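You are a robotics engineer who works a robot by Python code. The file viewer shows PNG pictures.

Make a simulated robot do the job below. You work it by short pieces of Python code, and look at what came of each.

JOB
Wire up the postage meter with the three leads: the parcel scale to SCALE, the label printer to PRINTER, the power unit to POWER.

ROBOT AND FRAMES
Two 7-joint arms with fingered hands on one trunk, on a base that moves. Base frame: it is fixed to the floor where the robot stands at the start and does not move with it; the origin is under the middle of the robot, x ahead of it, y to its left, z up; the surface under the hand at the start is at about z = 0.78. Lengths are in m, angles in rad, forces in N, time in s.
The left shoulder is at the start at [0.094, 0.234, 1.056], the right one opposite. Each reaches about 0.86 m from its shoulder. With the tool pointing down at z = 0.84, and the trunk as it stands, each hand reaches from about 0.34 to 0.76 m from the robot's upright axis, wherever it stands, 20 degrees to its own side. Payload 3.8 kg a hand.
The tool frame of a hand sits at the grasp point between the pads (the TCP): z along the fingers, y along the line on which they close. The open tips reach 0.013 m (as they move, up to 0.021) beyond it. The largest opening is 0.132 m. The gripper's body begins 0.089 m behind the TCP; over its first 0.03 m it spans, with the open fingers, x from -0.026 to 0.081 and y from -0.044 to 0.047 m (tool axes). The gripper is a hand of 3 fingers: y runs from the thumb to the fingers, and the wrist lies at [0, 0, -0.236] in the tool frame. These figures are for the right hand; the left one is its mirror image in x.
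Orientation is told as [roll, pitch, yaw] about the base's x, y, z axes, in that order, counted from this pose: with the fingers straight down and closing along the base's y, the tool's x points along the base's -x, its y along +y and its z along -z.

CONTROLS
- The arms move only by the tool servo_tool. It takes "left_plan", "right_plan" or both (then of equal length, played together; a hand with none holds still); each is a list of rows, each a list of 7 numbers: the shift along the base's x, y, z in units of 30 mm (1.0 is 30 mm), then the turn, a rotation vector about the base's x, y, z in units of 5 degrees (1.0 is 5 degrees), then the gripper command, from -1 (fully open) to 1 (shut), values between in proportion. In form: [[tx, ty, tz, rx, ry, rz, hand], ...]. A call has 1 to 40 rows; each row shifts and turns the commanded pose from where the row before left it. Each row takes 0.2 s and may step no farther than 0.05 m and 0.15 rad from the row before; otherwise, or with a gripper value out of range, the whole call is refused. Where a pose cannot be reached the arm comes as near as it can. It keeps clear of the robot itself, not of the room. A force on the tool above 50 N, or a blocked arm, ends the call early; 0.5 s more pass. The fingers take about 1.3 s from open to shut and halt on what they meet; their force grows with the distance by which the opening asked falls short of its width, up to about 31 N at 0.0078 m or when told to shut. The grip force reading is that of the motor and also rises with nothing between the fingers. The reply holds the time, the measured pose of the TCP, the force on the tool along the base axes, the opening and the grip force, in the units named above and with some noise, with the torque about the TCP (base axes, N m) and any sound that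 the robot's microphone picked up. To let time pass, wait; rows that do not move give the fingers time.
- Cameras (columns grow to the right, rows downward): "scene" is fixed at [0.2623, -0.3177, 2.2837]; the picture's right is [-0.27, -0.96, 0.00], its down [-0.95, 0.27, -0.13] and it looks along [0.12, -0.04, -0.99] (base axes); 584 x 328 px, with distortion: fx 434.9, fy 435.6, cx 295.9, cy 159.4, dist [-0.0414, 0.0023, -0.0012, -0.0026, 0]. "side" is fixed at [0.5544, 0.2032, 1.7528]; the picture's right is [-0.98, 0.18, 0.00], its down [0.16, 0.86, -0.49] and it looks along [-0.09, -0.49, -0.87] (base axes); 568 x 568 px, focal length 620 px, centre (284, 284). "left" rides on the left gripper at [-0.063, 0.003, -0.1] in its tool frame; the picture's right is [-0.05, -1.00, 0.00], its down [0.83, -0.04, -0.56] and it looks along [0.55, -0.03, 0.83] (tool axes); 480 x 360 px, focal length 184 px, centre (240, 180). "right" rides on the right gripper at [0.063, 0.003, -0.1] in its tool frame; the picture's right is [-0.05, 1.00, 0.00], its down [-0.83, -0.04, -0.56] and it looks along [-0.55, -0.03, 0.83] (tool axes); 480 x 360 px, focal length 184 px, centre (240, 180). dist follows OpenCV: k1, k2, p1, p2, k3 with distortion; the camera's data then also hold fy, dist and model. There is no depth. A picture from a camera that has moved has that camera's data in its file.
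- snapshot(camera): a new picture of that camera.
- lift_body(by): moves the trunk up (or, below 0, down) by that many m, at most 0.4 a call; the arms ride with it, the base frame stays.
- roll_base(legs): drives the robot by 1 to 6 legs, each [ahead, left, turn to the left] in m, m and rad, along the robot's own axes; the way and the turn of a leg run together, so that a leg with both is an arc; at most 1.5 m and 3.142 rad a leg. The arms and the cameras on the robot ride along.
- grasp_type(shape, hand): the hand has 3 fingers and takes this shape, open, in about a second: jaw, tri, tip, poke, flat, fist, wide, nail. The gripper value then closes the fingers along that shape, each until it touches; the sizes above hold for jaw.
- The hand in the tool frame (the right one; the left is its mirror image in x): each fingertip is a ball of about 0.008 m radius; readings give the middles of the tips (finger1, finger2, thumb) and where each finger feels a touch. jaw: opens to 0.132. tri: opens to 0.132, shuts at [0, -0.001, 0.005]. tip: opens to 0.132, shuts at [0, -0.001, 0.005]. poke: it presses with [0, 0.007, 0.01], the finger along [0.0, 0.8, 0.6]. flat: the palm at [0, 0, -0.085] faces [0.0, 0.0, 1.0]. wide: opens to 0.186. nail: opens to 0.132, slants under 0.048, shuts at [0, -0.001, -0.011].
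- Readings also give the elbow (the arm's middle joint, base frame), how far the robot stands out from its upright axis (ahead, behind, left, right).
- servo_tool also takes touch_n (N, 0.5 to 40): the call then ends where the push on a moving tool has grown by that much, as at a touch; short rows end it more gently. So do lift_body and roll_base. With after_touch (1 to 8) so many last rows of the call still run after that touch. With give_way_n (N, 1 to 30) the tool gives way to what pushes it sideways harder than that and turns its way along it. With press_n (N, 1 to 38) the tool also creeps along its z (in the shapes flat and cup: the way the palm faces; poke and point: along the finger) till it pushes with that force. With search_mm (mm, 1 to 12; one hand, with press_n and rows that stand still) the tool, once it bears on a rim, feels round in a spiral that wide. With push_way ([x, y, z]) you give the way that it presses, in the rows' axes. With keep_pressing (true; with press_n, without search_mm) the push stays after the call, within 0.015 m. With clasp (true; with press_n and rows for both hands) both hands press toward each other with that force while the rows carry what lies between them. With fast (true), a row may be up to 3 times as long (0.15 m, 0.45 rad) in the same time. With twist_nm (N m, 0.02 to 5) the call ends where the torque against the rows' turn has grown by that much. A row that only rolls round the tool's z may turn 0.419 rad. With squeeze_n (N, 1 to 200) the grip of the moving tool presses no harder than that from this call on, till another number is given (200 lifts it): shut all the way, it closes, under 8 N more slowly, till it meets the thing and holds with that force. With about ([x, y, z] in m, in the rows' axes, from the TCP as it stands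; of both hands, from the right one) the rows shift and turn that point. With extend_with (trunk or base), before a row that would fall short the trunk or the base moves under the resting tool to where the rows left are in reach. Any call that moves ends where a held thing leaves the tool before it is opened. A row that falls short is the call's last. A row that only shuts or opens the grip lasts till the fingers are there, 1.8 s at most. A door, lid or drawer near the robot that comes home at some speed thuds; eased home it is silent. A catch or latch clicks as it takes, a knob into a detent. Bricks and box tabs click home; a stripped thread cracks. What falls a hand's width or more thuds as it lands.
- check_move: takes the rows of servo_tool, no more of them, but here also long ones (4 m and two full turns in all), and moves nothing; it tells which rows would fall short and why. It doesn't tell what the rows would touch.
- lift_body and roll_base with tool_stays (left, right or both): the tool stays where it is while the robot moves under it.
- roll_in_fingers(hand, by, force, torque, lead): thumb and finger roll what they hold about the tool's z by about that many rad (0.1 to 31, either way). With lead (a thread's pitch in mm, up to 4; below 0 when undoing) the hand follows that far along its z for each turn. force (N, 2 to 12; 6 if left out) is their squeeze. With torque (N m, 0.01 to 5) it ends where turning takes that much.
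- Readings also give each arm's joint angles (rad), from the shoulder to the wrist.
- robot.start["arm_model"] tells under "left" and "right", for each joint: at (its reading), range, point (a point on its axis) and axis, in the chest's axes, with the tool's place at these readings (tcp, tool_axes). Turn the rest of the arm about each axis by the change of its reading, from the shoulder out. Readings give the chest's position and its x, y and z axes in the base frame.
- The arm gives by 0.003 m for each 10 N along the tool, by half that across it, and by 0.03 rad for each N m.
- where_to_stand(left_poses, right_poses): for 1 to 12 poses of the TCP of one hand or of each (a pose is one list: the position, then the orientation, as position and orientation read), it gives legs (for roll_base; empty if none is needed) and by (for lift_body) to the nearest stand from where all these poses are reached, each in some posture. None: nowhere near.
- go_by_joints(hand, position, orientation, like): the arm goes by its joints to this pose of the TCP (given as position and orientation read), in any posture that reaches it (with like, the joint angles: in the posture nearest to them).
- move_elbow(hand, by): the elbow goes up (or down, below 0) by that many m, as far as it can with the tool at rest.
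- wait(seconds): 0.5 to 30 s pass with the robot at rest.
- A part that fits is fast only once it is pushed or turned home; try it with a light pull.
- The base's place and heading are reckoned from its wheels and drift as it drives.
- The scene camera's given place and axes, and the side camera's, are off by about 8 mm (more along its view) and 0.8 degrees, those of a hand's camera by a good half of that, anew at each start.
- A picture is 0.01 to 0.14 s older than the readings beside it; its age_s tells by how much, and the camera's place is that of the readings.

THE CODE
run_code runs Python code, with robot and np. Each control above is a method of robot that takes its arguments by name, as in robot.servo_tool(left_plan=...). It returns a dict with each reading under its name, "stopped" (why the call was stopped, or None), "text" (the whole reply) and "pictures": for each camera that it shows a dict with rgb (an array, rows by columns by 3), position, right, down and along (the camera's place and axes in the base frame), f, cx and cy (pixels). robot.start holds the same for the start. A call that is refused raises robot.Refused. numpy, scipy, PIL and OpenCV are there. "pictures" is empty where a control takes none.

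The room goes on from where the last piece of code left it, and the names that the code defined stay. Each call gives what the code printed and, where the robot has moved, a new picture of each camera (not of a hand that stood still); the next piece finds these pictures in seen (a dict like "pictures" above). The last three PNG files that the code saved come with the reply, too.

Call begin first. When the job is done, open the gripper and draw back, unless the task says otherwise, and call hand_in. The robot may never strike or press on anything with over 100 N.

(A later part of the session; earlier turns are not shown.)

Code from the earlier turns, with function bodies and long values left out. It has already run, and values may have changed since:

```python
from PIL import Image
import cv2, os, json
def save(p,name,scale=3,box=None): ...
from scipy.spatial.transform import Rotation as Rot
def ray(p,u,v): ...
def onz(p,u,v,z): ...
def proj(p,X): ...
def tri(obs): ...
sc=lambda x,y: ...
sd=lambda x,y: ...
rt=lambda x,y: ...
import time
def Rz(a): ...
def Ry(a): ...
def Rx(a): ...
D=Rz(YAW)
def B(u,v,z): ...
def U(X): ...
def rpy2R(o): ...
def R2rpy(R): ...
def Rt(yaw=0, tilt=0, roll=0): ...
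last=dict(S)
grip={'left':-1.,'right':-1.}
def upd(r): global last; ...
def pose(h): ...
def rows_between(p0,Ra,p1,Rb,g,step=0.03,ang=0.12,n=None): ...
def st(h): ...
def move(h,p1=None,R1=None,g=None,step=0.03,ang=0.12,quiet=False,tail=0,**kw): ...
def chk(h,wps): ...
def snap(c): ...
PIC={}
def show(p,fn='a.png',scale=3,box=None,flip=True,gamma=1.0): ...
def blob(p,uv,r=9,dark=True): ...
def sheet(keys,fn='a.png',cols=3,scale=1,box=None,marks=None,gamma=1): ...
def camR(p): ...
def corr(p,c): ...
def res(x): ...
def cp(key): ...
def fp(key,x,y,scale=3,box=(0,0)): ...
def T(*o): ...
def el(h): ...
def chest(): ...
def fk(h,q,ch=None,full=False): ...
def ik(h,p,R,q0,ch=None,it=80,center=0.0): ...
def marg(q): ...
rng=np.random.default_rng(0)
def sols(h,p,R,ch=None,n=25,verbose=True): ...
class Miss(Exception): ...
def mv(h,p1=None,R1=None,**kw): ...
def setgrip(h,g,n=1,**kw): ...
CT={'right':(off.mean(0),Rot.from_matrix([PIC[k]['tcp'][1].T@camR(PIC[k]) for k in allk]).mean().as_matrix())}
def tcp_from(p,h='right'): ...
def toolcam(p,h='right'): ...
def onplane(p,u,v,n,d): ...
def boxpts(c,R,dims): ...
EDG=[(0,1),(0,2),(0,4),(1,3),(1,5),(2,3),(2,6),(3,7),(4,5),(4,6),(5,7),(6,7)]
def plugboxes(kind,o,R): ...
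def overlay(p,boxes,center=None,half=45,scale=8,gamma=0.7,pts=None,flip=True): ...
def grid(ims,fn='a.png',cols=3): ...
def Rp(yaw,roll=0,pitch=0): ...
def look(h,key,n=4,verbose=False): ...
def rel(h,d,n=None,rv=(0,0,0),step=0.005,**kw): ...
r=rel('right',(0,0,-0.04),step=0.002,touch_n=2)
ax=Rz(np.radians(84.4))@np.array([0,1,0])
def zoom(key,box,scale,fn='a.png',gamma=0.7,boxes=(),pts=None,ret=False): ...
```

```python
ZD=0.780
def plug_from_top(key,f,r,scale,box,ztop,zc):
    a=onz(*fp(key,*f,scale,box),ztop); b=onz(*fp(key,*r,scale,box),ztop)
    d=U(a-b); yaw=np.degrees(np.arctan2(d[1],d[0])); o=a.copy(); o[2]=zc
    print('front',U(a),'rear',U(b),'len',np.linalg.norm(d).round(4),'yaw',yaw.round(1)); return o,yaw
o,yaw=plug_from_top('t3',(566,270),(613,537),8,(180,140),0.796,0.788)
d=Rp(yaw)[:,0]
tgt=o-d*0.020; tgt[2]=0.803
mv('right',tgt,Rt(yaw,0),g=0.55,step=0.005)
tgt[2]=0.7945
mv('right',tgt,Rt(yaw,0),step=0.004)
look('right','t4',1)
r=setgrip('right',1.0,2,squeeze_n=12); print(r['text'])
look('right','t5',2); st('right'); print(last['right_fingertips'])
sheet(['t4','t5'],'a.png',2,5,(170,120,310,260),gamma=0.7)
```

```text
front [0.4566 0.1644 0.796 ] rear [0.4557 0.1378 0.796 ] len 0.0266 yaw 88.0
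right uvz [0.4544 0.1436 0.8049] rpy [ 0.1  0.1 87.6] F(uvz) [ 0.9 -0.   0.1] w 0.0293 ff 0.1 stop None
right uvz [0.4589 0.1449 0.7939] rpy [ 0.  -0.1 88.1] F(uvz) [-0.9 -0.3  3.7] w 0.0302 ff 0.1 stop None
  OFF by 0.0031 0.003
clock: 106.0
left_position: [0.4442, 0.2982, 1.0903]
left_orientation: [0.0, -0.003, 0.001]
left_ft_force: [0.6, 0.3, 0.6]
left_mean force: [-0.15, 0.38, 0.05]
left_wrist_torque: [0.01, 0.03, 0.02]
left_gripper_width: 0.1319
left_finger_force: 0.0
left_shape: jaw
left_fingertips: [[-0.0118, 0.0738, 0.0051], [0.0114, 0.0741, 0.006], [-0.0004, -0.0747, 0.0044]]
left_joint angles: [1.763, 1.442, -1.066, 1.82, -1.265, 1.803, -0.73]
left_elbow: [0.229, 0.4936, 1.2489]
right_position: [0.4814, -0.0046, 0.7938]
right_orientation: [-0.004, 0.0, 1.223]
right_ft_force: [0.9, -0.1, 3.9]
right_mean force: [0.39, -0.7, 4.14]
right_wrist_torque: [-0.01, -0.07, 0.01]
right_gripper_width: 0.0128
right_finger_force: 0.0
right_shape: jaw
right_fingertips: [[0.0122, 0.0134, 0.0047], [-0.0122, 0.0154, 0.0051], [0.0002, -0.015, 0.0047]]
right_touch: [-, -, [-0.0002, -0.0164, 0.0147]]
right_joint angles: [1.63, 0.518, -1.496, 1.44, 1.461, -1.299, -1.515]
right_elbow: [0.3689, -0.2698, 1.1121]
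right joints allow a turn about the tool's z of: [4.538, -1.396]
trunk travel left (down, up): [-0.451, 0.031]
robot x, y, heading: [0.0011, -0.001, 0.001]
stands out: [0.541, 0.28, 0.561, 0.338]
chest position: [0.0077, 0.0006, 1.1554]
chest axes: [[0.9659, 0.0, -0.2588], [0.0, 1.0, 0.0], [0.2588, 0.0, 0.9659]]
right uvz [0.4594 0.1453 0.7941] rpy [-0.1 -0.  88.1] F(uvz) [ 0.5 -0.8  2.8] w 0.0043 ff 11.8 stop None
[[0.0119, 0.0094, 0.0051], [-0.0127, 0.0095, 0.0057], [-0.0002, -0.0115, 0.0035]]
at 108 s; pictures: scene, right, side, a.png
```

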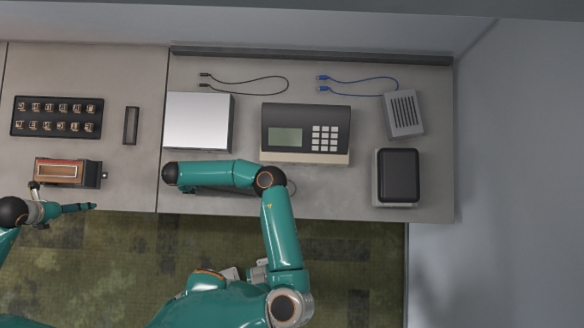

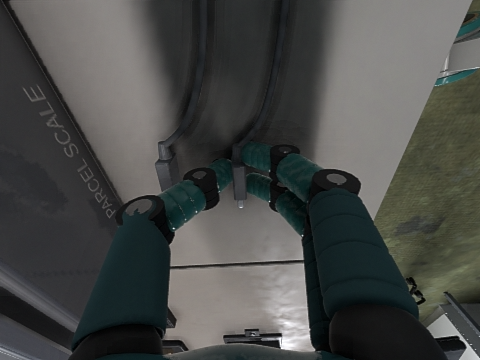

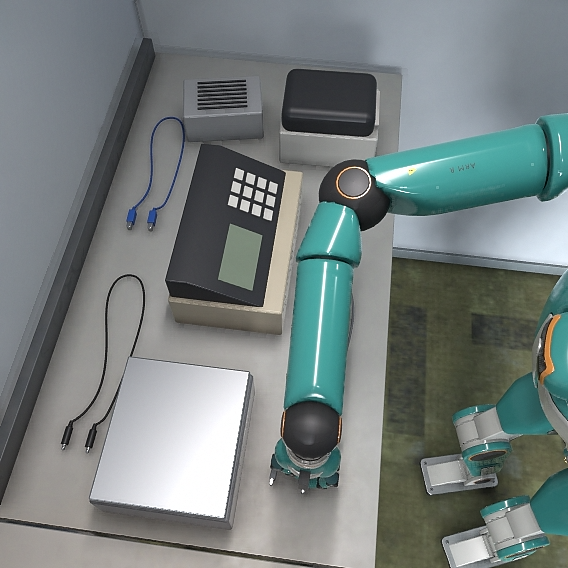

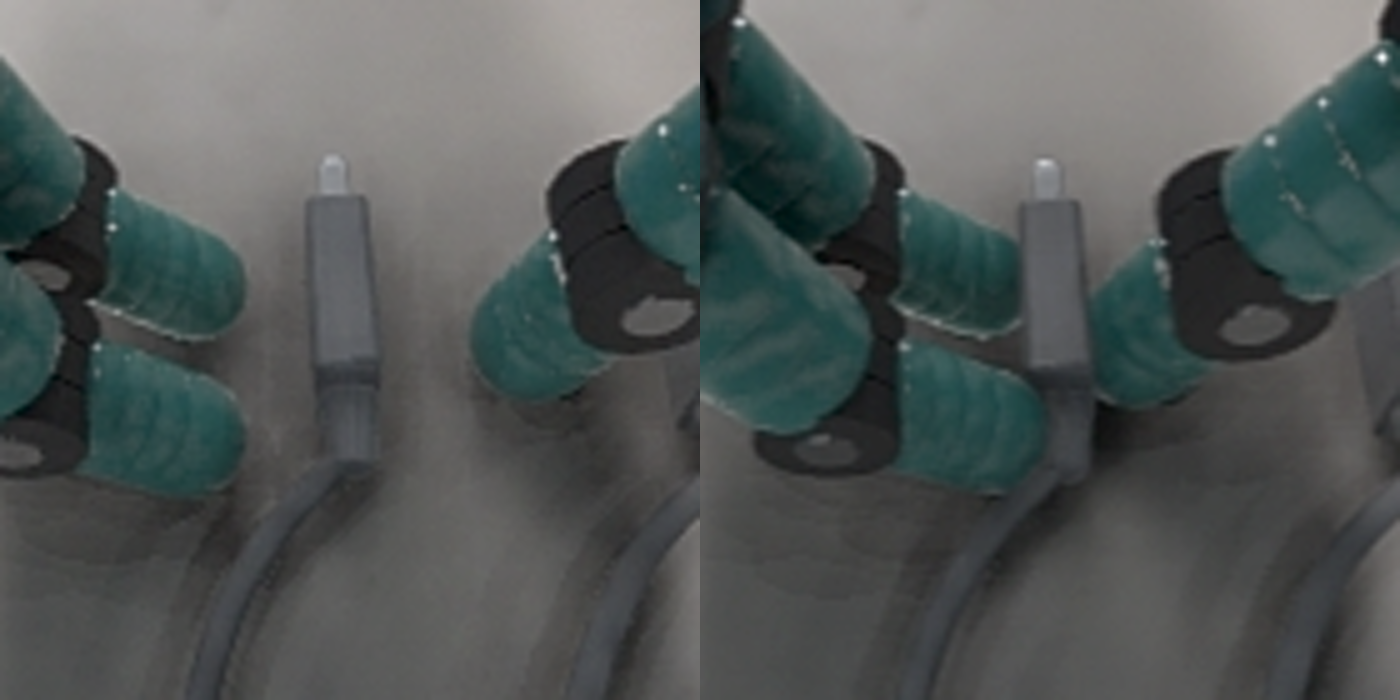

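```python
def tch(r,h='right'): print('tips',r[h+'_fingertips'],'touch',r.get(h+'_touch'),'w',r[h+'_gripper_width'],'ff',r[h+'_finger_force'])
r=rel('right',(0,0,0.012),step=0.004); tch(r); st('right')
r=rel('right',(-0.015,-0.01,0.025),step=0.008); tch(r); st('right')
look('right','t6',1)
# roll about the plug axis, hand leaning toward the robot
mv('right',B(0.44,0.135,0.83),Rt(88,0,-45),ang=0.08); el('right')
look('right','t7',1)
sheet(['t6','t7'],'a.png',2,2,(60,60,420,360),gamma=0.7)
```

```text
tips [[0.0121, 0.0095, 0.0051], [-0.0127, 0.0095, 0.0057], [-0.0003, -0.0104, 0.0042]] touch [[0.0102, 0.004, 0.0064], [-0.0109, 0.0053, 0.0053], [-0.0002, -0.004, 0.0042]] w 0.004 ff 12.1
right uvz [0.4578 0.1446 0.8053] rpy [-0.2  0.  88.1] F(uvz) [-0.6 -0.1 -0.1] w 0.004 ff 12.1 stop None
tips [[0.0121, 0.0095, 0.0051], [-0.0127, 0.0095, 0.0057], [-0.0003, -0.0104, 0.0042]] touch [[0.0096, 0.0051, 0.0061], [-0.0111, 0.0048, 0.0055], [-0.0001, -0.0039, 0.004]] w 0.004 ff 12.4
right uvz [0.4434 0.1345 0.83  ] rpy [-0.2 -0.1 88.1] F(uvz) [0.6 0.6 0.1] w 0.004 ff 12.4 stop None
right uvz [0.4415 0.1348 0.8312] rpy [-45.3  -0.2  88.4] F(uvz) [-0.5  0.3 -0.6] w 0.004 ff 12.0 stop None
right elbow [ 0.4201 -0.081   1.1426] [1.782, 0.349, -1.796, 1.874, 0.791, -1.665, -0.73]
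at 120 s; pictures: scene, right, side, a.png
```

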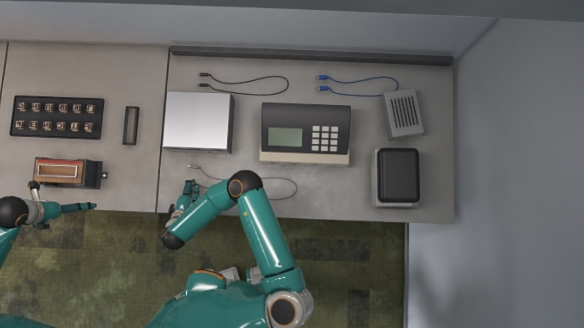

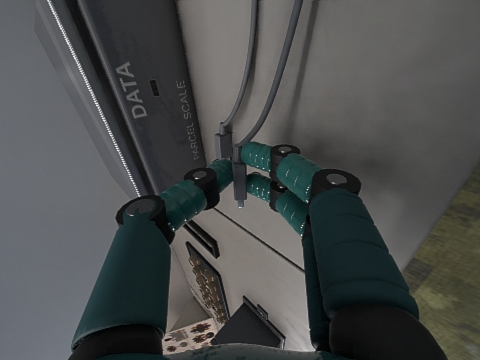

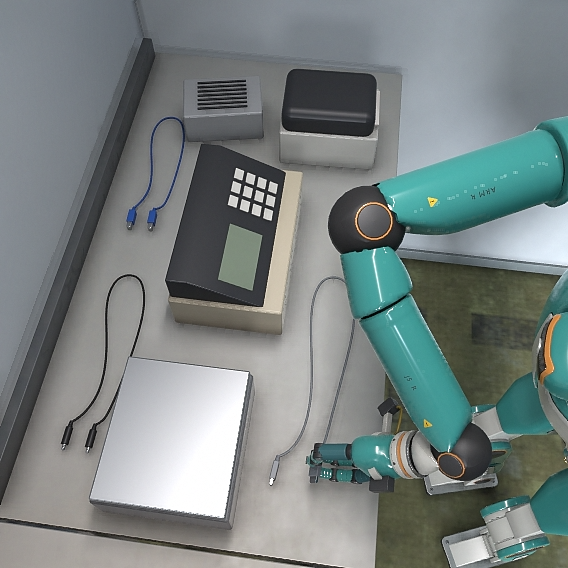

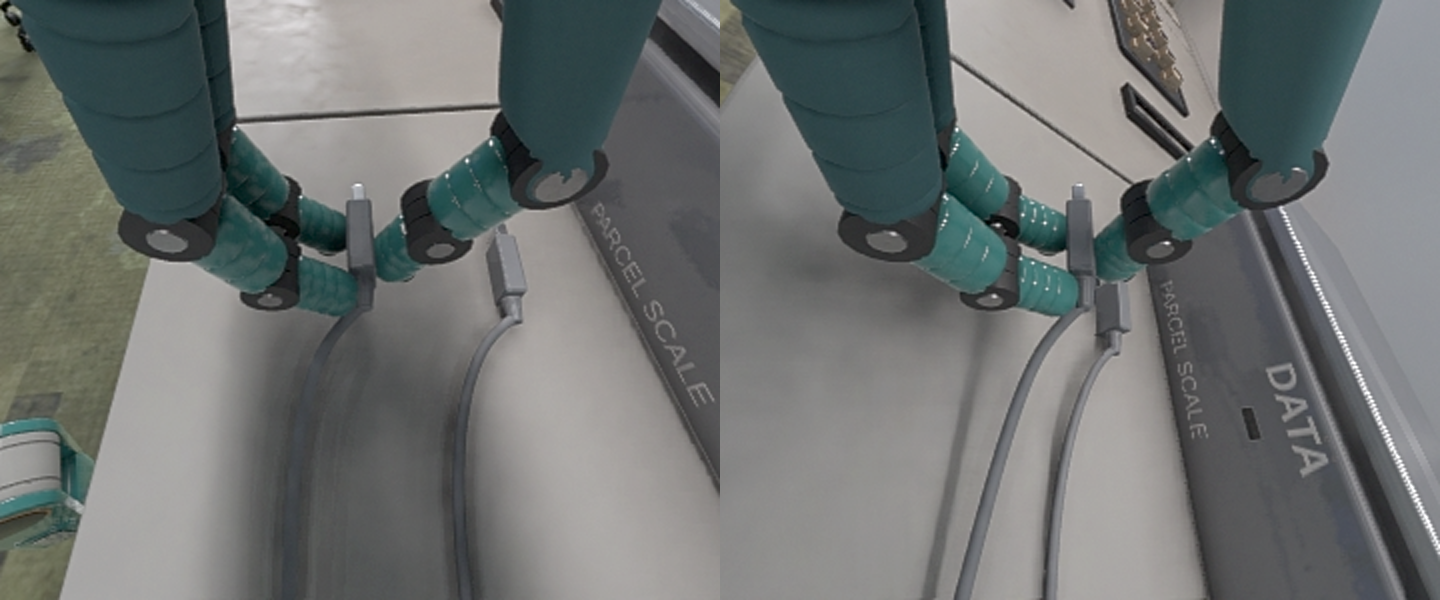

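```python
mv('right',B(0.45,0.13,0.822),Rt(88,0,-55),ang=0.08); el('right')
r=rel('right',(0,0,-0.03),step=0.002,touch_n=2); st('right'); tch(r)
rel('right',(0,0,0.002))
p,R=pose('right'); yt=U(R[:,1]); zt=U(R[:,2])
rows=[]
for g in np.linspace(0.93,0.72,7):
    rows.append(list(map(float,np.r_[-R[:,1]*0.0022/0.03,0,0,0,g])))
grip['right']=0.72
r=upd(robot.servo_tool(right_plan=rows+[[0,0,0,0,0,0,0.72]]*2)); st('right'); tch(r)
look('right','t8',1)
rel('right',(-0.025,0,0.002),step=0.003); st('right')
look('right','t9',1)
sheet(['t8','t9'],'a.png',2,4,(150,100,330,280),gamma=0.7)
```

```text
right uvz [0.4505 0.1296 0.8211] rpy [-55.3   0.   87.8] F(uvz) [-0.8 -0.6 -0.7] w 0.004 ff 12.3 stop None
right elbow [ 0.4092 -0.0578  1.127 ] [1.773, 0.262, -1.909, 1.827, 0.686, -1.761, -0.628]
right uvz [0.45   0.1301 0.8043] rpy [-55.1   0.2  87.7] F(uvz) [ 0.2 -0.   1.5] w 0.0038 ff 12.2 stop stopped in row 10 (right hand): the force on the tool changed by as much as was asked; the commanded pose now lies on the row's line, as far along as the tool got
tips [[0.0121, 0.0095, 0.0051], [-0.0127, 0.0095, 0.0057], [-0.0003, -0.0104, 0.0042]] touch [[0.01, 0.0039, 0.0054], [-0.0114, 0.0037, 0.0057], [-0.0006, -0.0041, 0.0037]] w 0.0038 ff 12.2
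right uvz [0.4585 0.1282 0.8199] rpy [-55.1   0.2  87.7] F(uvz) [ 0.8 -0.1  0.2] w 0.0177 ff 0.1 stop None
tips [[0.0122, 0.0175, 0.0045], [-0.012, 0.0176, 0.0066], [-0.0003, -0.0179, 0.0036]] touch None w 0.0177 ff 0.1
right uvz [0.4328 0.1304 0.8231] rpy [-55.1   0.2  87.7] F(uvz) [-0.1  0.5  0.8] w 0.0177 ff 0.1 stop None
at 133 s; pictures: scene, right, side, a.png
```

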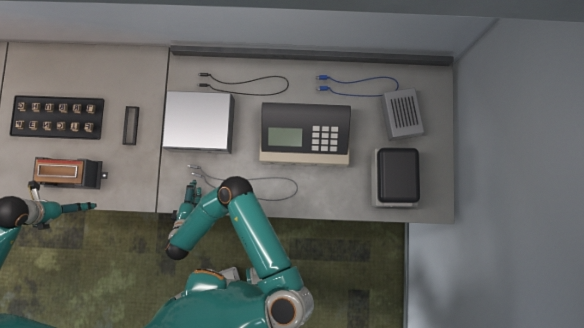

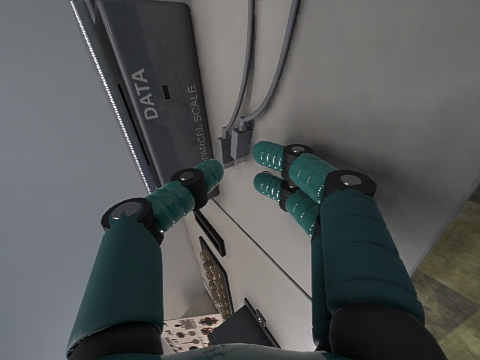

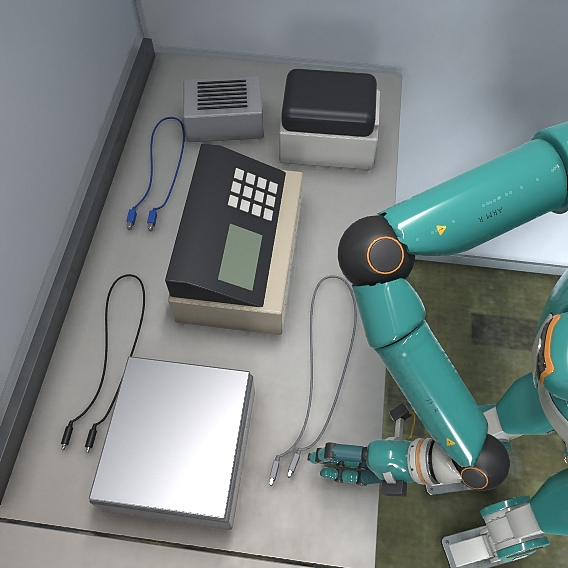

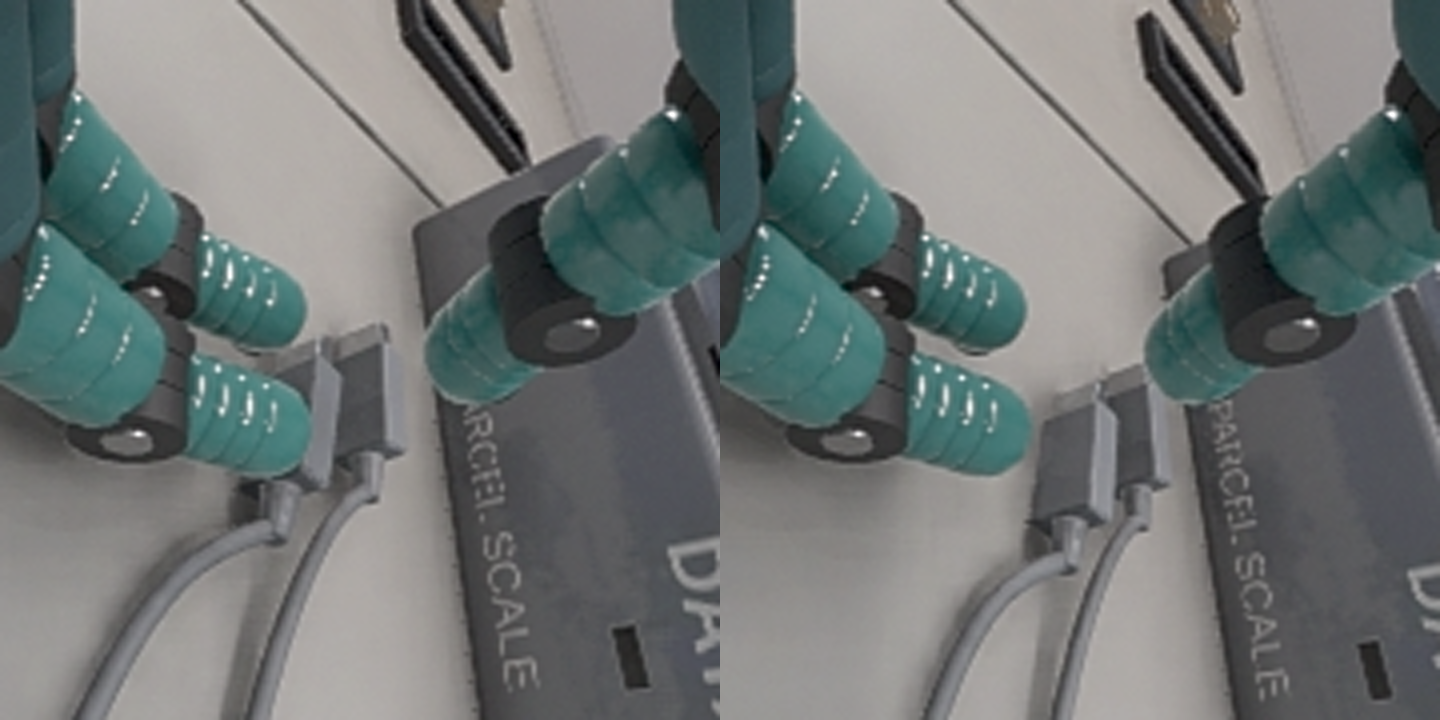

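```python
mv('right',B(0.44,0.13,0.85),Rt(88,0,-30),ang=0.1)
mv('right',B(0.455,0.135,0.825),Rt(85,0,0),g=0.3,ang=0.1,tail=2); el('right')
look('right','t10',1)
zoom('t10',(200,150,340,270),7)
```

```text
right uvz [0.4391 0.1284 0.8517] rpy [-29.7  -0.2  88.2] F(uvz) [ 0.2  0.7 -0.9] w 0.0178 ff 0.1 stop None
right uvz [0.4546 0.1348 0.8235] rpy [-0.2  0.2 85. ] F(uvz) [-0.4  0.3 -0.2] w 0.0457 ff 0.2 stop None
right elbow [ 0.4407 -0.1555  1.1303] [1.658, 0.572, -1.466, 1.524, 1.484, -1.346, -1.433]
at 136 s; pictures: scene, right, side, a.png
```

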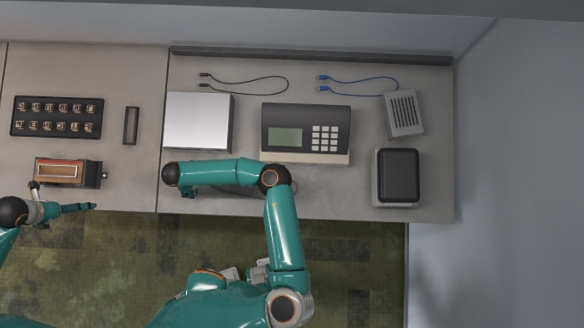

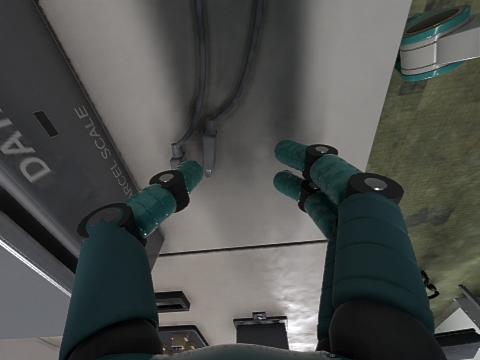

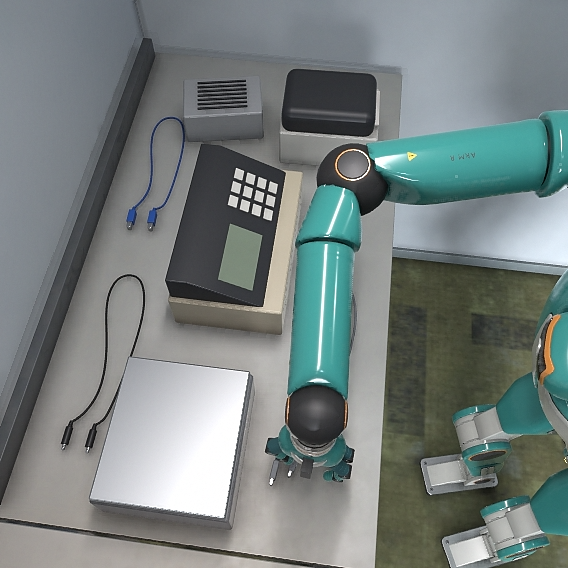

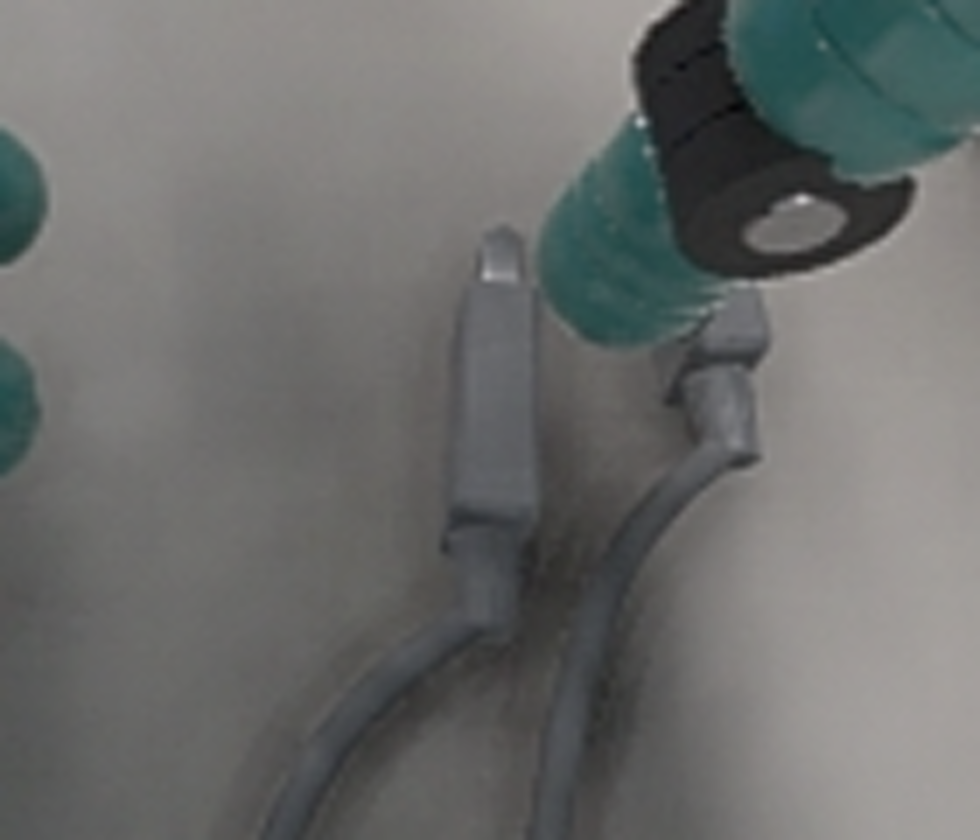

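```python
o,yaw=plug_from_top('t10',(503,284),(494,508),7,(200,150),0.796,0.788)
def fine(h,p1,R1,**kw):
    r=mv(h,p1,R1,quiet=True,**kw); p,R=pose(h)
    if np.linalg.norm(p-p1)>0.0018: r=mv(h,p+(p1-p)*0.7,R1,quiet=True,step=0.003)
    st(h); return r
Rg=Rt(yaw,0); d=Rp(yaw)[:,0]; ax=U(Rg[:,1])
tgt=o-d*0.016+Rg[:,1]*(0.0315+0.001); tgt[2]=0.816
fine('right',tgt,Rg,step=0.006)
r=rel('right',(0,0,-0.012),step=0.001,touch_n=1.5); st('right'); tch(r)
look('right','u0',1)
ks=['u0']
for i in range(3):
    r=rel('right',ax*0.006,step=0.001,press_n=2); st('right'); tch(r); look('right','u%d'%(i+1),1); ks.append('u%d'%(i+1))
sheet(ks,'a.png',4,3.5,(230,130,330,250),gamma=0.7)
```

```text
front [0.4801 0.1437 0.796 ] rear [0.473  0.1176 0.796 ] len 0.027 yaw 74.8
right uvz [0.446  0.1374 0.8157] rpy [-0.2 -0.2 74.8] F(uvz) [-0.5 -0.4 -0.4] w 0.0457 ff 0.0 stop None
right uvz [0.4448 0.1377 0.8109] rpy [-0.3 -0.2 74.9] F(uvz) [0.4 0.3 0.2] w 0.0458 ff 0.1 stop stopped in row 7 (right hand): the force on the tool changed by as much as was asked; the commanded pose now lies on the row's line, as far along as the tool got
tips [[0.0122, 0.0315, 0.005], [-0.0124, 0.0307, 0.0056], [0.0005, -0.0321, 0.004]] touch None w 0.0458 ff 0.1
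right uvz [0.4411 0.1379 0.811 ] rpy [-0.4 -0.1 75. ] F(uvz) [ 0.3 -0.1  0.9] w 0.0452 ff 0.0 stop None
tips [[0.0122, 0.0315, 0.005], [-0.0124, 0.0307, 0.0056], [0.0005, -0.0321, 0.004]] touch [None, None, [0.0007, -0.0357, 0.0148]] w 0.0452 ff 0.0
right uvz [0.4341 0.1395 0.8098] rpy [-0.2 -0.2 75. ] F(uvz) [ 0.6 -0.5 -0.4] w 0.0461 ff 0.0 stop None
tips [[0.0122, 0.0315, 0.005], [-0.0124, 0.0307, 0.0056], [-0.0004, -0.0336, 0.004]] touch None w 0.0461 ff 0.0
right uvz [0.4287 0.1407 0.8044] rpy [-0.2 -0.1 74.9] F(uvz) [-0.1  0.3 -0.3] w 0.0461 ff 0.2 stop None
tips [[0.0122, 0.0315, 0.005], [-0.0124, 0.0307, 0.0056], [-0.0004, -0.0336, 0.004]] touch None w 0.0461 ff 0.2
at 147 s; pictures: scene, right, side, a.png
```

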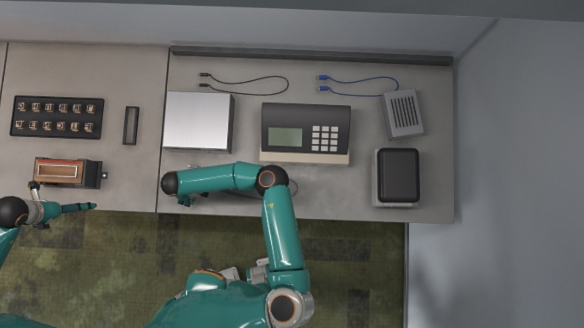

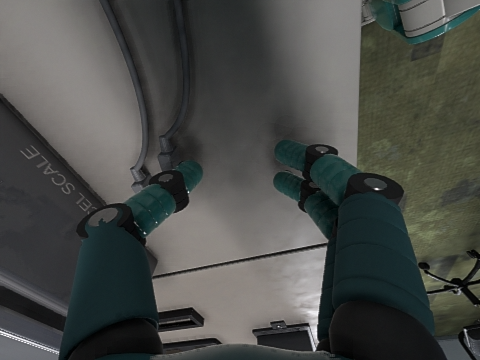

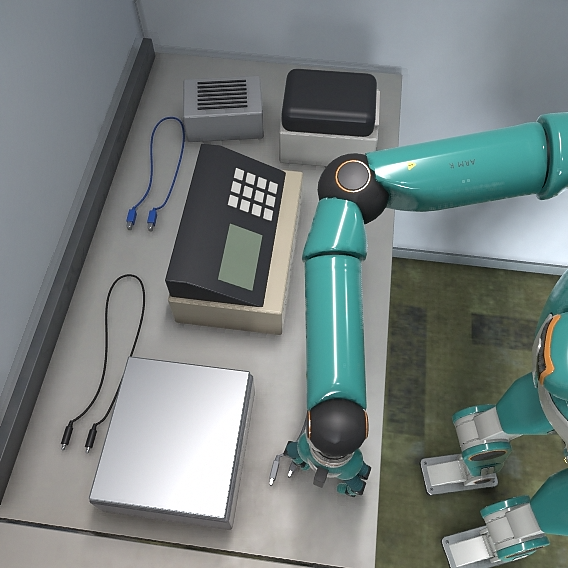

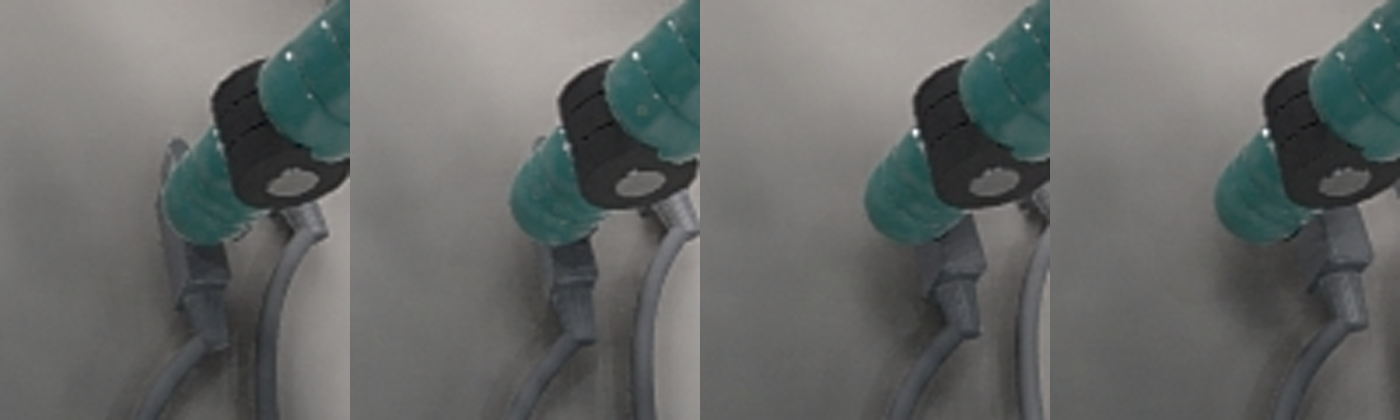

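```python
mv('right',B(0.43,0.12,0.88),Rt(80,0,0))
def RG(th):  # giver (left) axes in plug frame
    t=np.radians(th); z=np.array([-np.sin(t),-np.cos(t),0]); y=np.array([0,0,1.]); return np.stack([np.cross(y,z),y,z],1)
def RK(th):  # taker (right) axes in plug frame
    t=np.radians(th); z=np.array([np.sin(t),0,np.cos(t)]); y=np.array([0,-1.,0]); return np.stack([np.cross(y,z),y,z],1)
def handpose(o,Rpl,Rrel,axial,wide=0,thin=0):
    R=Rpl@Rrel; return o+Rpl@np.array([axial,wide,thin])-R[:,2]*0.005,R
print('pick left'); sols('left',*handpose(B(0.48,0.1437,0.788),Rp(75,90),RG(8),-0.007,0.004),n=12)
el('left')
for (u,v,z,yaw,al) in [(0.55,0.05,0.96,105,20),(0.52,0.08,0.95,105,35),(0.55,0.0,0.97,120,25)]:
    o=B(u,v,z); Rpl=Rp(yaw,90+al); print((u,v,z,yaw,al),'thin axis',U(Rpl[:,2]))
    print(' L'); sols('left',*handpose(o,Rpl,RG(8),-0.007),n=12)
    print(' R'); sols('right',*handpose(o,Rpl,RK(15),-0.0215),n=12)
```

```text
right uvz [0.43   0.1186 0.8793] rpy [ 0.1  0.1 80.2] F(uvz) [ 0.3 -0.1  0.2] w 0.0461 ff 0.0 stop None
pick left
   [ 1.64  0.49 -1.49  1.28 -1.51  1.22 -2.61] margin 0.39 elbow [0.27 0.36 1.11]
left elbow [0.0667 0.5399 1.2464] [1.763, 1.442, -1.066, 1.82, -1.265, 1.803, -0.73]
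(0.55, 0.05, 0.96, 105, 20) thin axis [ 0.9077  0.2432 -0.342 ]
 L
 R
   [ 0.96  1.1  -0.99  2.34 -0.05 -1.18 -1.64] margin 0.17 elbow [ 0.37 -0.39  1.05]
   [ 1.28  1.2  -1.37  2.35 -0.09 -1.2  -1.36] margin 0.16 elbow [ 0.4  -0.37  1.12]
   [ 0.42 -0.34  0.14  2.31  0.07 -1.22  2.81] margin 0.06 elbow [ 0.13 -0.09  0.85]
(0.52, 0.08, 0.95, 105, 35) thin axis [ 0.7912  0.212  -0.5736]
 L
 R
   [ 1.52  1.13 -1.45  2.35  0.33 -1.24 -1.34] margin 0.16 elbow [ 0.42 -0.33  1.16]
   [ 0.55 -0.4   0.08  2.31 -0.16 -1.56  2.94] margin 0.0 elbow [ 0.15 -0.06  0.87]
(0.55, 0.0, 0.97, 120, 25) thin axis [ 0.7849  0.4532 -0.4226]
 L
 R
   [ 0.42  0.75 -0.06  2.28 -2.44  1.03  0.34] margin 0.23 elbow [ 0.26 -0.39  0.92]
   [ 1.15  1.53 -1.2   2.31  0.08 -0.57 -1.51] margin 0.2 elbow [ 0.34 -0.45  1.17]
   [-0.86  2.45  0.63  2.19 -0.49 -0.63 -0.55] margin 0.11 elbow [ 0.35 -0.37  1.29]
   [ 1.84  1.52 -2.03  2.31  2.85  0.6   2.14] margin 0.02 elbow [ 0.36 -0.42  1.24]
at 148 s; pictures: scene, right, side
```

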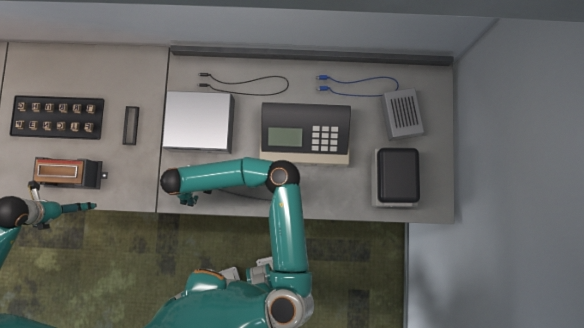

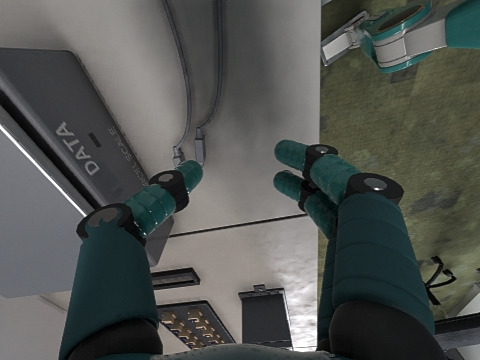

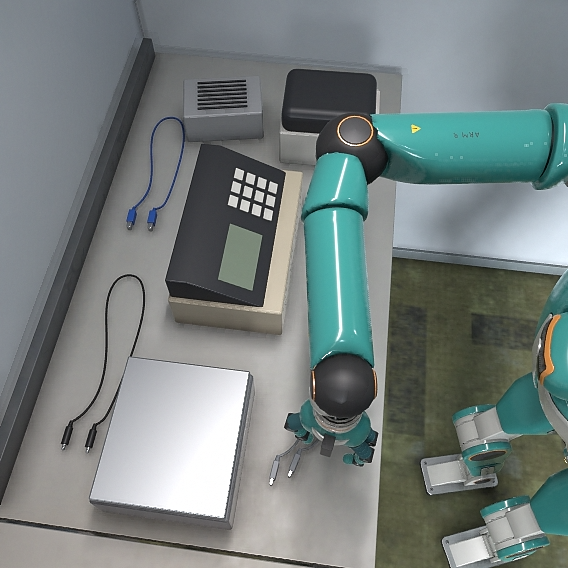

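```python
t0=time.time()
qL0=np.array([1.64,0.6,-1.3,1.5,-1.5,1.3,-2.0]); qR0=np.array([1.2,1.1,-1.2,2.0,0.5,-1.1,-1.4])
resu=[]
while time.time()-t0<40:
    u,v,z=rng.uniform([0.42,-0.08,0.88],[0.62,0.18,1.0]); yaw=rng.uniform(95,180); al=rng.uniform(0,50); pit=rng.uniform(0,45)
    o=B(u,v,z); Rpl=Rp(yaw,90+al,pit)
    qL,eL,pL=ik('left',*handpose(o,Rpl,RG(8),-0.007),qL0,it=40,center=0.3)
    if eL>0.002: continue
    qR,eR,pR=ik('right',*handpose(o,Rpl,RK(15),-0.0215),qR0,it=40,center=0.3)
    if eR>0.002: continue
    resu.append((min(marg(qL).min(),marg(qR).min()),np.round([u,v,z,yaw,al,pit],2),qL.round(2),qR.round(2),U(pL[3]).round(2),U(pR[3]).round(2),U(pL[5]).round(2),U(pR[5]).round(2)))
resu.sort(key=lambda r:-r[0]); print(len(resu))
for r in resu[:14]: print(round(r[0],2),r[1],'\n    L',r[2],r[4],r[6],'\n    R',r[3],r[5],r[7])
```

```text
282
0.92 [  0.56   0.08   0.91 178.6   12.13  22.21] 
    L [ 1.78  0.56 -1.44  1.55 -1.94  0.97 -0.42] [0.27 0.37 1.17] [0.45 0.13 1.12] 
    R [ 1.14  1.03 -1.02  1.35 -0.43  0.84 -1.94] [ 0.4  -0.35  1.06] [ 0.61 -0.15  0.99]
0.92 [  0.6    0.05   0.99 168.53  17.67  32.8 ] 
    L [ 1.8   0.56 -1.32  1.42 -1.81  0.8  -0.8 ] [0.27 0.37 1.18] [0.48 0.15 1.17] 
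    R [ 1.45  1.32 -1.35  1.59 -0.3   0.51 -1.91] [ 0.39 -0.39  1.17] [ 0.59 -0.18  1.09]
0.89 [  0.53   0.12   0.92 174.53  22.32   3.88] 
    L [ 1.72  0.63 -1.31  1.34 -1.38  1.11 -0.95] [0.26 0.4  1.16] [0.5  0.21 1.14] 
    R [ 1.48  1.08 -1.53  1.47 -0.11  0.63 -1.71] [ 0.42 -0.32  1.14] [ 0.59 -0.1   1.01]
0.87 [  0.51   0.17   0.9  161.15   1.24   9.34] 
    L [ 1.77  0.71 -1.45  1.6  -1.7   1.14 -0.91] [0.25 0.41 1.18] [0.45 0.19 1.13] 
    R [ 0.76  0.71 -0.66  1.57 -0.82  0.48 -1.64] [ 0.33 -0.32  0.94] [ 0.51 -0.08  0.91]
0.86 [  0.57   0.18   0.88 159.95  21.63  30.77] 
    L [ 1.43  0.77 -1.17  1.41 -1.49  0.76 -1.53] [0.21 0.45 1.09] [0.47 0.3  1.06] 
    R [ 1.54  0.97 -1.63  1.65 -0.31 -0.08 -1.8 ] [ 0.43 -0.29  1.13] [ 0.52 -0.04  1.  ]
0.86 [  0.59   0.11   0.91 169.17   2.93  16.41] 
    L [ 1.83  0.46 -1.46  1.25 -1.73  1.05 -0.83] [0.29 0.34 1.17] [0.5  0.13 1.13] 
    R [ 1.    0.8  -0.73  1.15 -0.55  0.9  -1.92] [ 0.38 -0.31  1.  ] [ 0.62 -0.14  0.94]
0.84 [  0.49   0.14   0.9  169.06  18.75   3.22] 
    L [ 1.68  0.73 -1.34  1.51 -1.43  1.12 -0.97] [0.24 0.42 1.16] [0.47 0.23 1.13] 
    R [ 1.29  1.07 -1.36  1.67 -0.19  0.37 -1.7 ] [ 0.41 -0.34  1.09] [ 0.53 -0.09  0.98]
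0.83 [  0.62   0.07   0.99 153.76   4.57  22.08] 
    L [ 1.89  0.43 -1.33  1.11 -1.56  1.04 -1.25] [0.29 0.32 1.2 ] [0.53 0.14 1.2 ] 
    R [ 1.02  1.13 -0.82  1.58 -0.51  0.42 -1.74] [ 0.38 -0.39  1.07] [ 0.58 -0.17  1.04]
0.82 [  0.62   0.14   0.94 155.69  16.05  15.52] 
    L [ 1.76  0.45 -1.25  0.86 -1.32  1.16 -1.62] [0.28 0.34 1.16] [0.57 0.24 1.15] 
    R [ 1.41  1.05 -1.37  1.49 -0.19  0.25 -1.75] [ 0.42 -0.32  1.12] [ 0.58 -0.09  1.02]
0.82 [  0.53   0.12   0.96 168.29   6.37  22.3 ] 
    L [ 1.82  0.73 -1.38  1.69 -1.83  1.05 -0.65] [0.25 0.41 1.2 ] [0.43 0.17 1.17] 
    R [ 1.07  1.05 -0.93  1.64 -0.54  0.5  -1.77] [ 0.39 -0.36  1.06] [ 0.55 -0.12  1.02]
0.81 [  0.59   0.1    0.94 168.35  12.42   8.18] 
    L [ 1.84  0.41 -1.36  0.98 -1.42  1.18 -1.15] [0.29 0.32 1.18] [0.55 0.17 1.16] 
    R [ 1.27  1.02 -1.2   1.28 -0.19  0.73 -1.81] [ 0.41 -0.33  1.08] [ 0.62 -0.13  1.  ]
0.8 [  0.48   0.02   0.93 179.08   4.04  18.39] 
    L [ 1.98  0.42 -1.52  1.71 -1.9   1.19 -0.09] [0.29 0.31 1.22] [0.38 0.03 1.15] 
    R [ 0.69  1.07 -0.54  1.62 -0.58  0.97 -1.85] [ 0.33 -0.41  1.01] [ 0.55 -0.22  0.98]
0.79 [  0.51   0.07   0.93 170.89  27.54   4.01] 
    L [ 1.7   0.61 -1.28  1.41 -1.35  1.08 -0.94] [0.26 0.39 1.15] [0.48 0.19 1.14] 
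    R [ 1.57  1.26 -1.66  1.72 -0.12  0.5  -1.64] [ 0.4  -0.37  1.18] [ 0.55 -0.14  1.04]
0.78 [  0.62   0.04   0.9  179.37  19.51  22.49] 
    L [ 1.75  0.38 -1.41  1.18 -1.78  0.81 -0.68] [0.29 0.32 1.14] [0.51 0.12 1.1 ] 
    R [ 1.31  1.03 -1.26  1.07 -0.31  0.98 -2.01] [ 0.42 -0.33  1.1 ] [ 0.66 -0.18  1.  ]
at 148 s; pictures: none, as the robot has not moved
```

```python
for (u,v,z,yaw,al,pit) in [(0.52,0.16,0.92,125,10,10),(0.52,0.16,0.92,130,15,20),(0.50,0.18,0.93,130,20,15),(0.50,0.16,0.93,135,25,20),(0.52,0.12,0.93,170,22,10),(0.52,0.2,0.93,120,10,20)]:
    o=B(u,v,z); Rpl=Rp(yaw,90+al,pit)
    qL,eL,pL=ik('left',*handpose(o,Rpl,RG(8),-0.007),qL0,it=60,center=0.3)
    qR,eR,pR=ik('right',*handpose(o,Rpl,RK(15),-0.0215),qR0,it=60,center=0.3)
    print((u,v,z,yaw,al,pit),'\n  L',round(eL,4),marg(qL).min().round(2),qL.round(2),U(pL[3]).round(2),U(pL[5]).round(2),'\n  R',round(eR,4),marg(qR).min().round(2),qR.round(2),U(pR[3]).round(2),U(pR[5]).round(2))
mv('right',B(0.47,-0.15,0.95),Rt(80,0,0)); el('right')
pL,RL=handpose(B(0.48,0.1437,0.788),Rp(75,90),RG(8),-0.007,0.004)
chk('left',[(B(0.42,0.25,0.98),Rt(-50,0)),(pL+[0,0,0.06],RL)])
```

```text
(0.52, 0.16, 0.92, 125, 10, 10) 
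  L 0.0 0.75 [ 1.75  0.64 -1.34  1.24 -1.27  1.26 -1.93] [0.26 0.4  1.17] [0.52 0.24 1.15] 
  R 0.0 0.41 [ 1.17  0.94 -1.34  2.1  -0.38 -0.89 -1.62] [ 0.4  -0.32  1.05] [ 0.38 -0.03  0.97]
(0.52, 0.16, 0.92, 130, 15, 20) 
  L 0.0 0.84 [ 1.61  0.72 -1.2   1.32 -1.25  1.17 -1.94] [0.24 0.43 1.14] [0.5  0.28 1.13] 
  R 0.0 0.39 [ 1.36  0.99 -1.47  2.12 -0.17 -0.89 -1.77] [ 0.42 -0.31  1.1 ] [ 0.38 -0.03  1.01]
(0.5, 0.18, 0.93, 130, 20, 15) 
  L 0.0 0.72 [ 1.65  0.74 -1.24  1.26 -1.14  1.29 -1.98] [0.24 0.43 1.15] [0.51 0.3  1.14] 
  R 0.0 0.36 [ 1.43  0.94 -1.46  2.15 -0.   -0.96 -1.75] [ 0.43 -0.29  1.1 ] [ 0.37 -0.01  1.03]
(0.5, 0.16, 0.93, 135, 25, 20) 
  L 0.0 0.78 [ 1.57  0.74 -1.16  1.3  -1.12  1.23 -1.94] [0.23 0.43 1.13] [0.5  0.3  1.12] 
  R 0.0 0.33 [ 1.54  1.02 -1.53  2.18  0.16 -0.89 -1.85] [ 0.43 -0.3   1.14] [ 0.38 -0.02  1.05]
(0.52, 0.12, 0.93, 170, 22, 10) 
  L 0.0 0.98 [ 1.71  0.71 -1.31  1.49 -1.44  1.03 -0.97] [0.25 0.42 1.16] [0.47 0.22 1.14] 
  R 0.0 0.84 [ 1.4   1.15 -1.4   1.68 -0.35  0.41 -1.56] [ 0.41 -0.35  1.13] [ 0.55 -0.1   1.03]
(0.52, 0.2, 0.93, 120, 10, 20) 
  L 0.0 0.76 [ 1.61  0.77 -1.18  1.28 -1.24  1.25 -2.17] [0.23 0.44 1.14] [0.5  0.31 1.14] 
  R 0.0 0.46 [ 1.35  0.78 -1.44  2.06 -0.22 -1.17 -1.78] [ 0.43 -0.25  1.06] [0.35 0.03 1.  ]
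right uvz [ 0.4684 -0.15    0.95  ] rpy [ 0.1 -0.2 80.1] F(uvz) [-0.2  0.6  0.9] w 0.0461 ff 0.1 stop None
right elbow [ 0.358  -0.4253  1.2266] [1.609, 1.529, -1.306, 2.133, 1.71, -1.421, -1.689]
every row is in reach
left fingertips at the last pose, as now bent (base frame): [[0.554, -0.069, 0.854], [0.567, -0.049, 0.851], [0.436, 0.022, 0.853]]
at 150 s; pictures: scene, right, side
```

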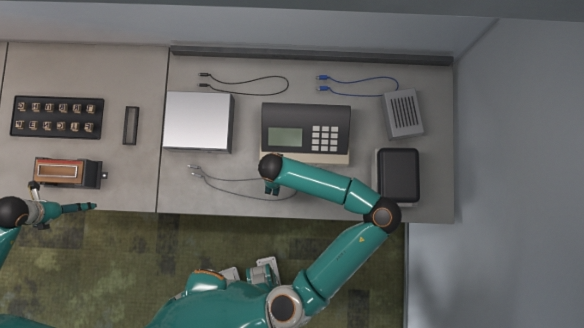

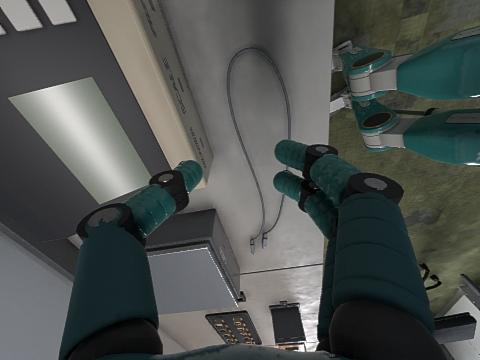

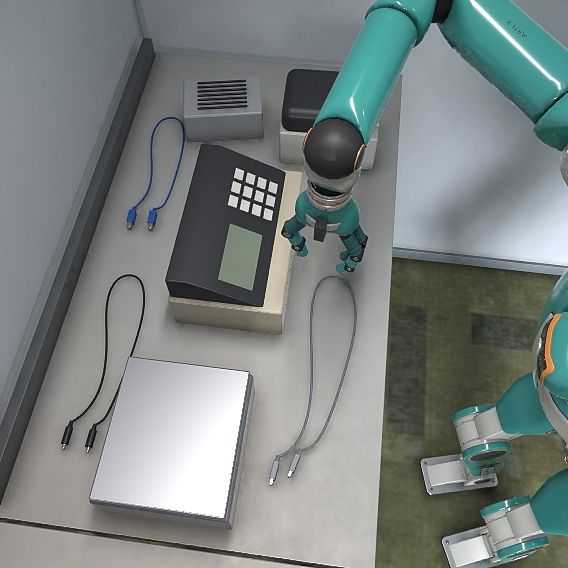

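```python
mv('right',B(0.44,0.12,0.87),Rt(82,0,0),g=-0.6,tail=4)
mv('right',B(0.43,0.125,0.825),Rt(82,0,0))
look('right','v0',1); print(last['right_fingertips'])
zoom('v0',(200,120,400,280),5)
```

```text
right uvz [0.4396 0.1216 0.8725] rpy [-0.2  0.  81.7] F(uvz) [-0.5  0.3  0.8] w 0.1038 ff 0.0 stop None
right uvz [0.4306 0.1251 0.8225] rpy [-0.3  0.1 82.1] F(uvz) [-0.1  1.1 -0.3] w 0.1038 ff 0.0 stop None
[[0.0118, 0.0608, 0.0049], [-0.0123, 0.0594, 0.0056], [0.0003, -0.0612, 0.0037]]
at 155 s; pictures: scene, right, side, a.png
```

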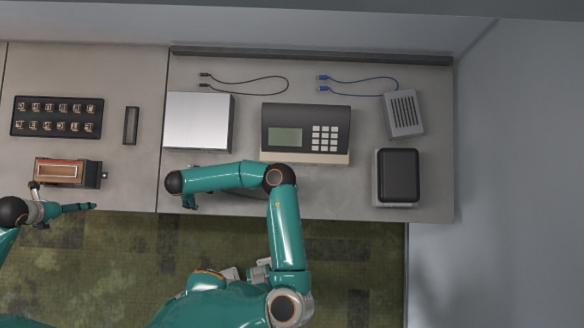

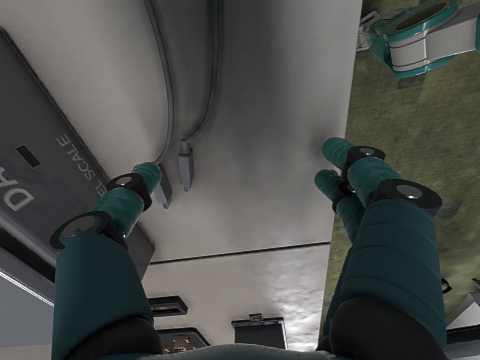

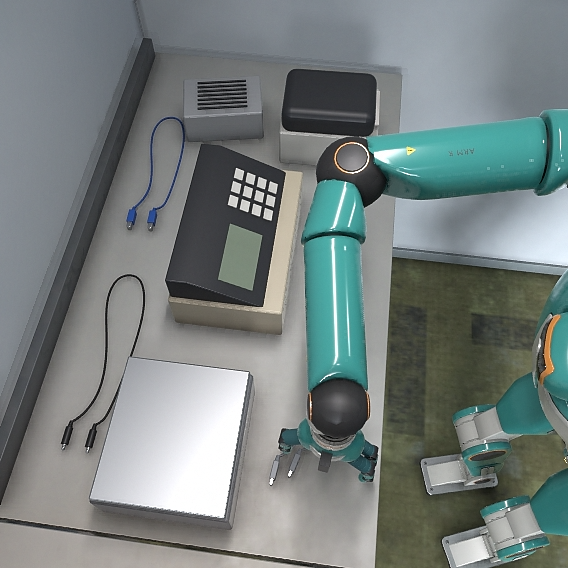

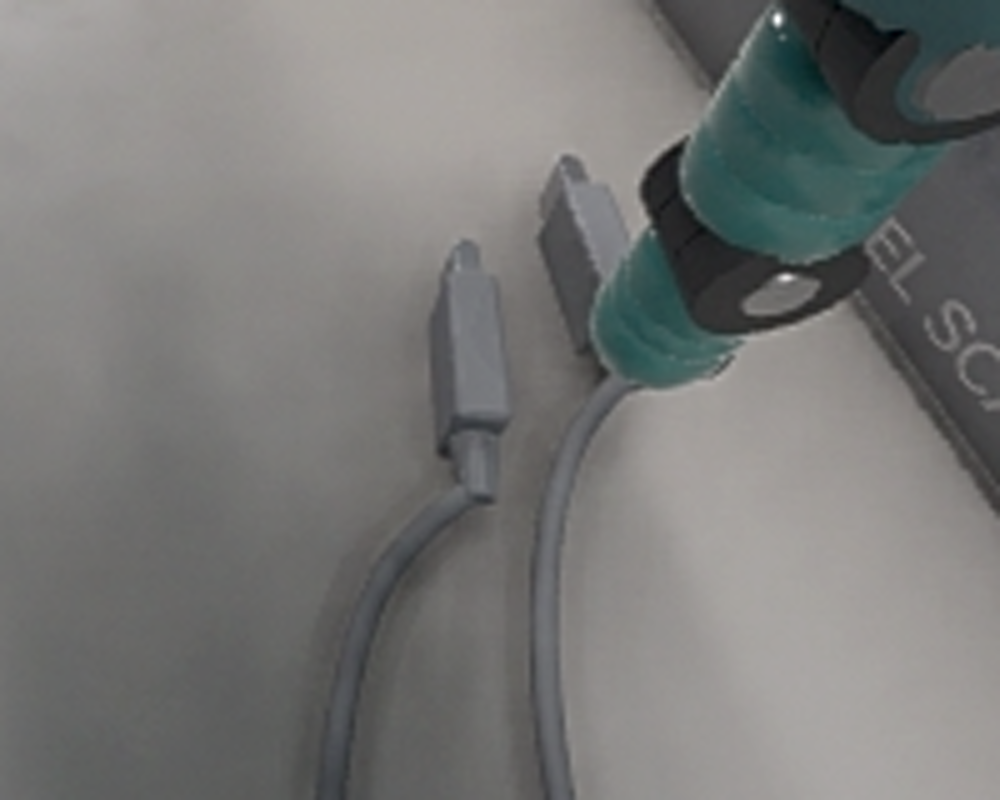

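```python
o,yaw=plug_from_top('v0',(471,276),(483,420),5,(200,120),0.796,0.788)
Rg=Rt(82,0); 
th=B(0.4905,0.124,0.82)
fine('right',th+Rg[:,1]*0.0612,Rg,step=0.005)
r=rel('right',(0,0,-0.021),step=0.003,touch_n=2); st('right')
r=rel('right',(-0.045,0.004,0),step=0.004,touch_n=3); st('right')
rel('right',(0.006,0,0)); rel('right',(0,0,0.025),step=0.008)
look('right','v1',1); zoom('v1',(200,120,400,280),5)
```

```text
front [0.4792 0.1426 0.796 ] rear [0.4716 0.1166 0.796 ] len 0.0271 yaw 73.8
right uvz [0.4297 0.1326 0.8202] rpy [ 0.1  0.1 82. ] F(uvz) [ 0.5 -0.6 -0.5] w 0.1038 ff 0.1 stop None
right uvz [0.4305 0.1325 0.7995] rpy [ 0.1  0.1 82. ] F(uvz) [-0.7  0.9  0.9] w 0.1041 ff 0.0 stop None
right uvz [0.3855 0.1367 0.7992] rpy [ 0.1  0.1 81.9] F(uvz) [-0.1  1.   0.4] w 0.1053 ff 0.0 stop None
at 163 s; pictures: scene, right, side, a.png
```

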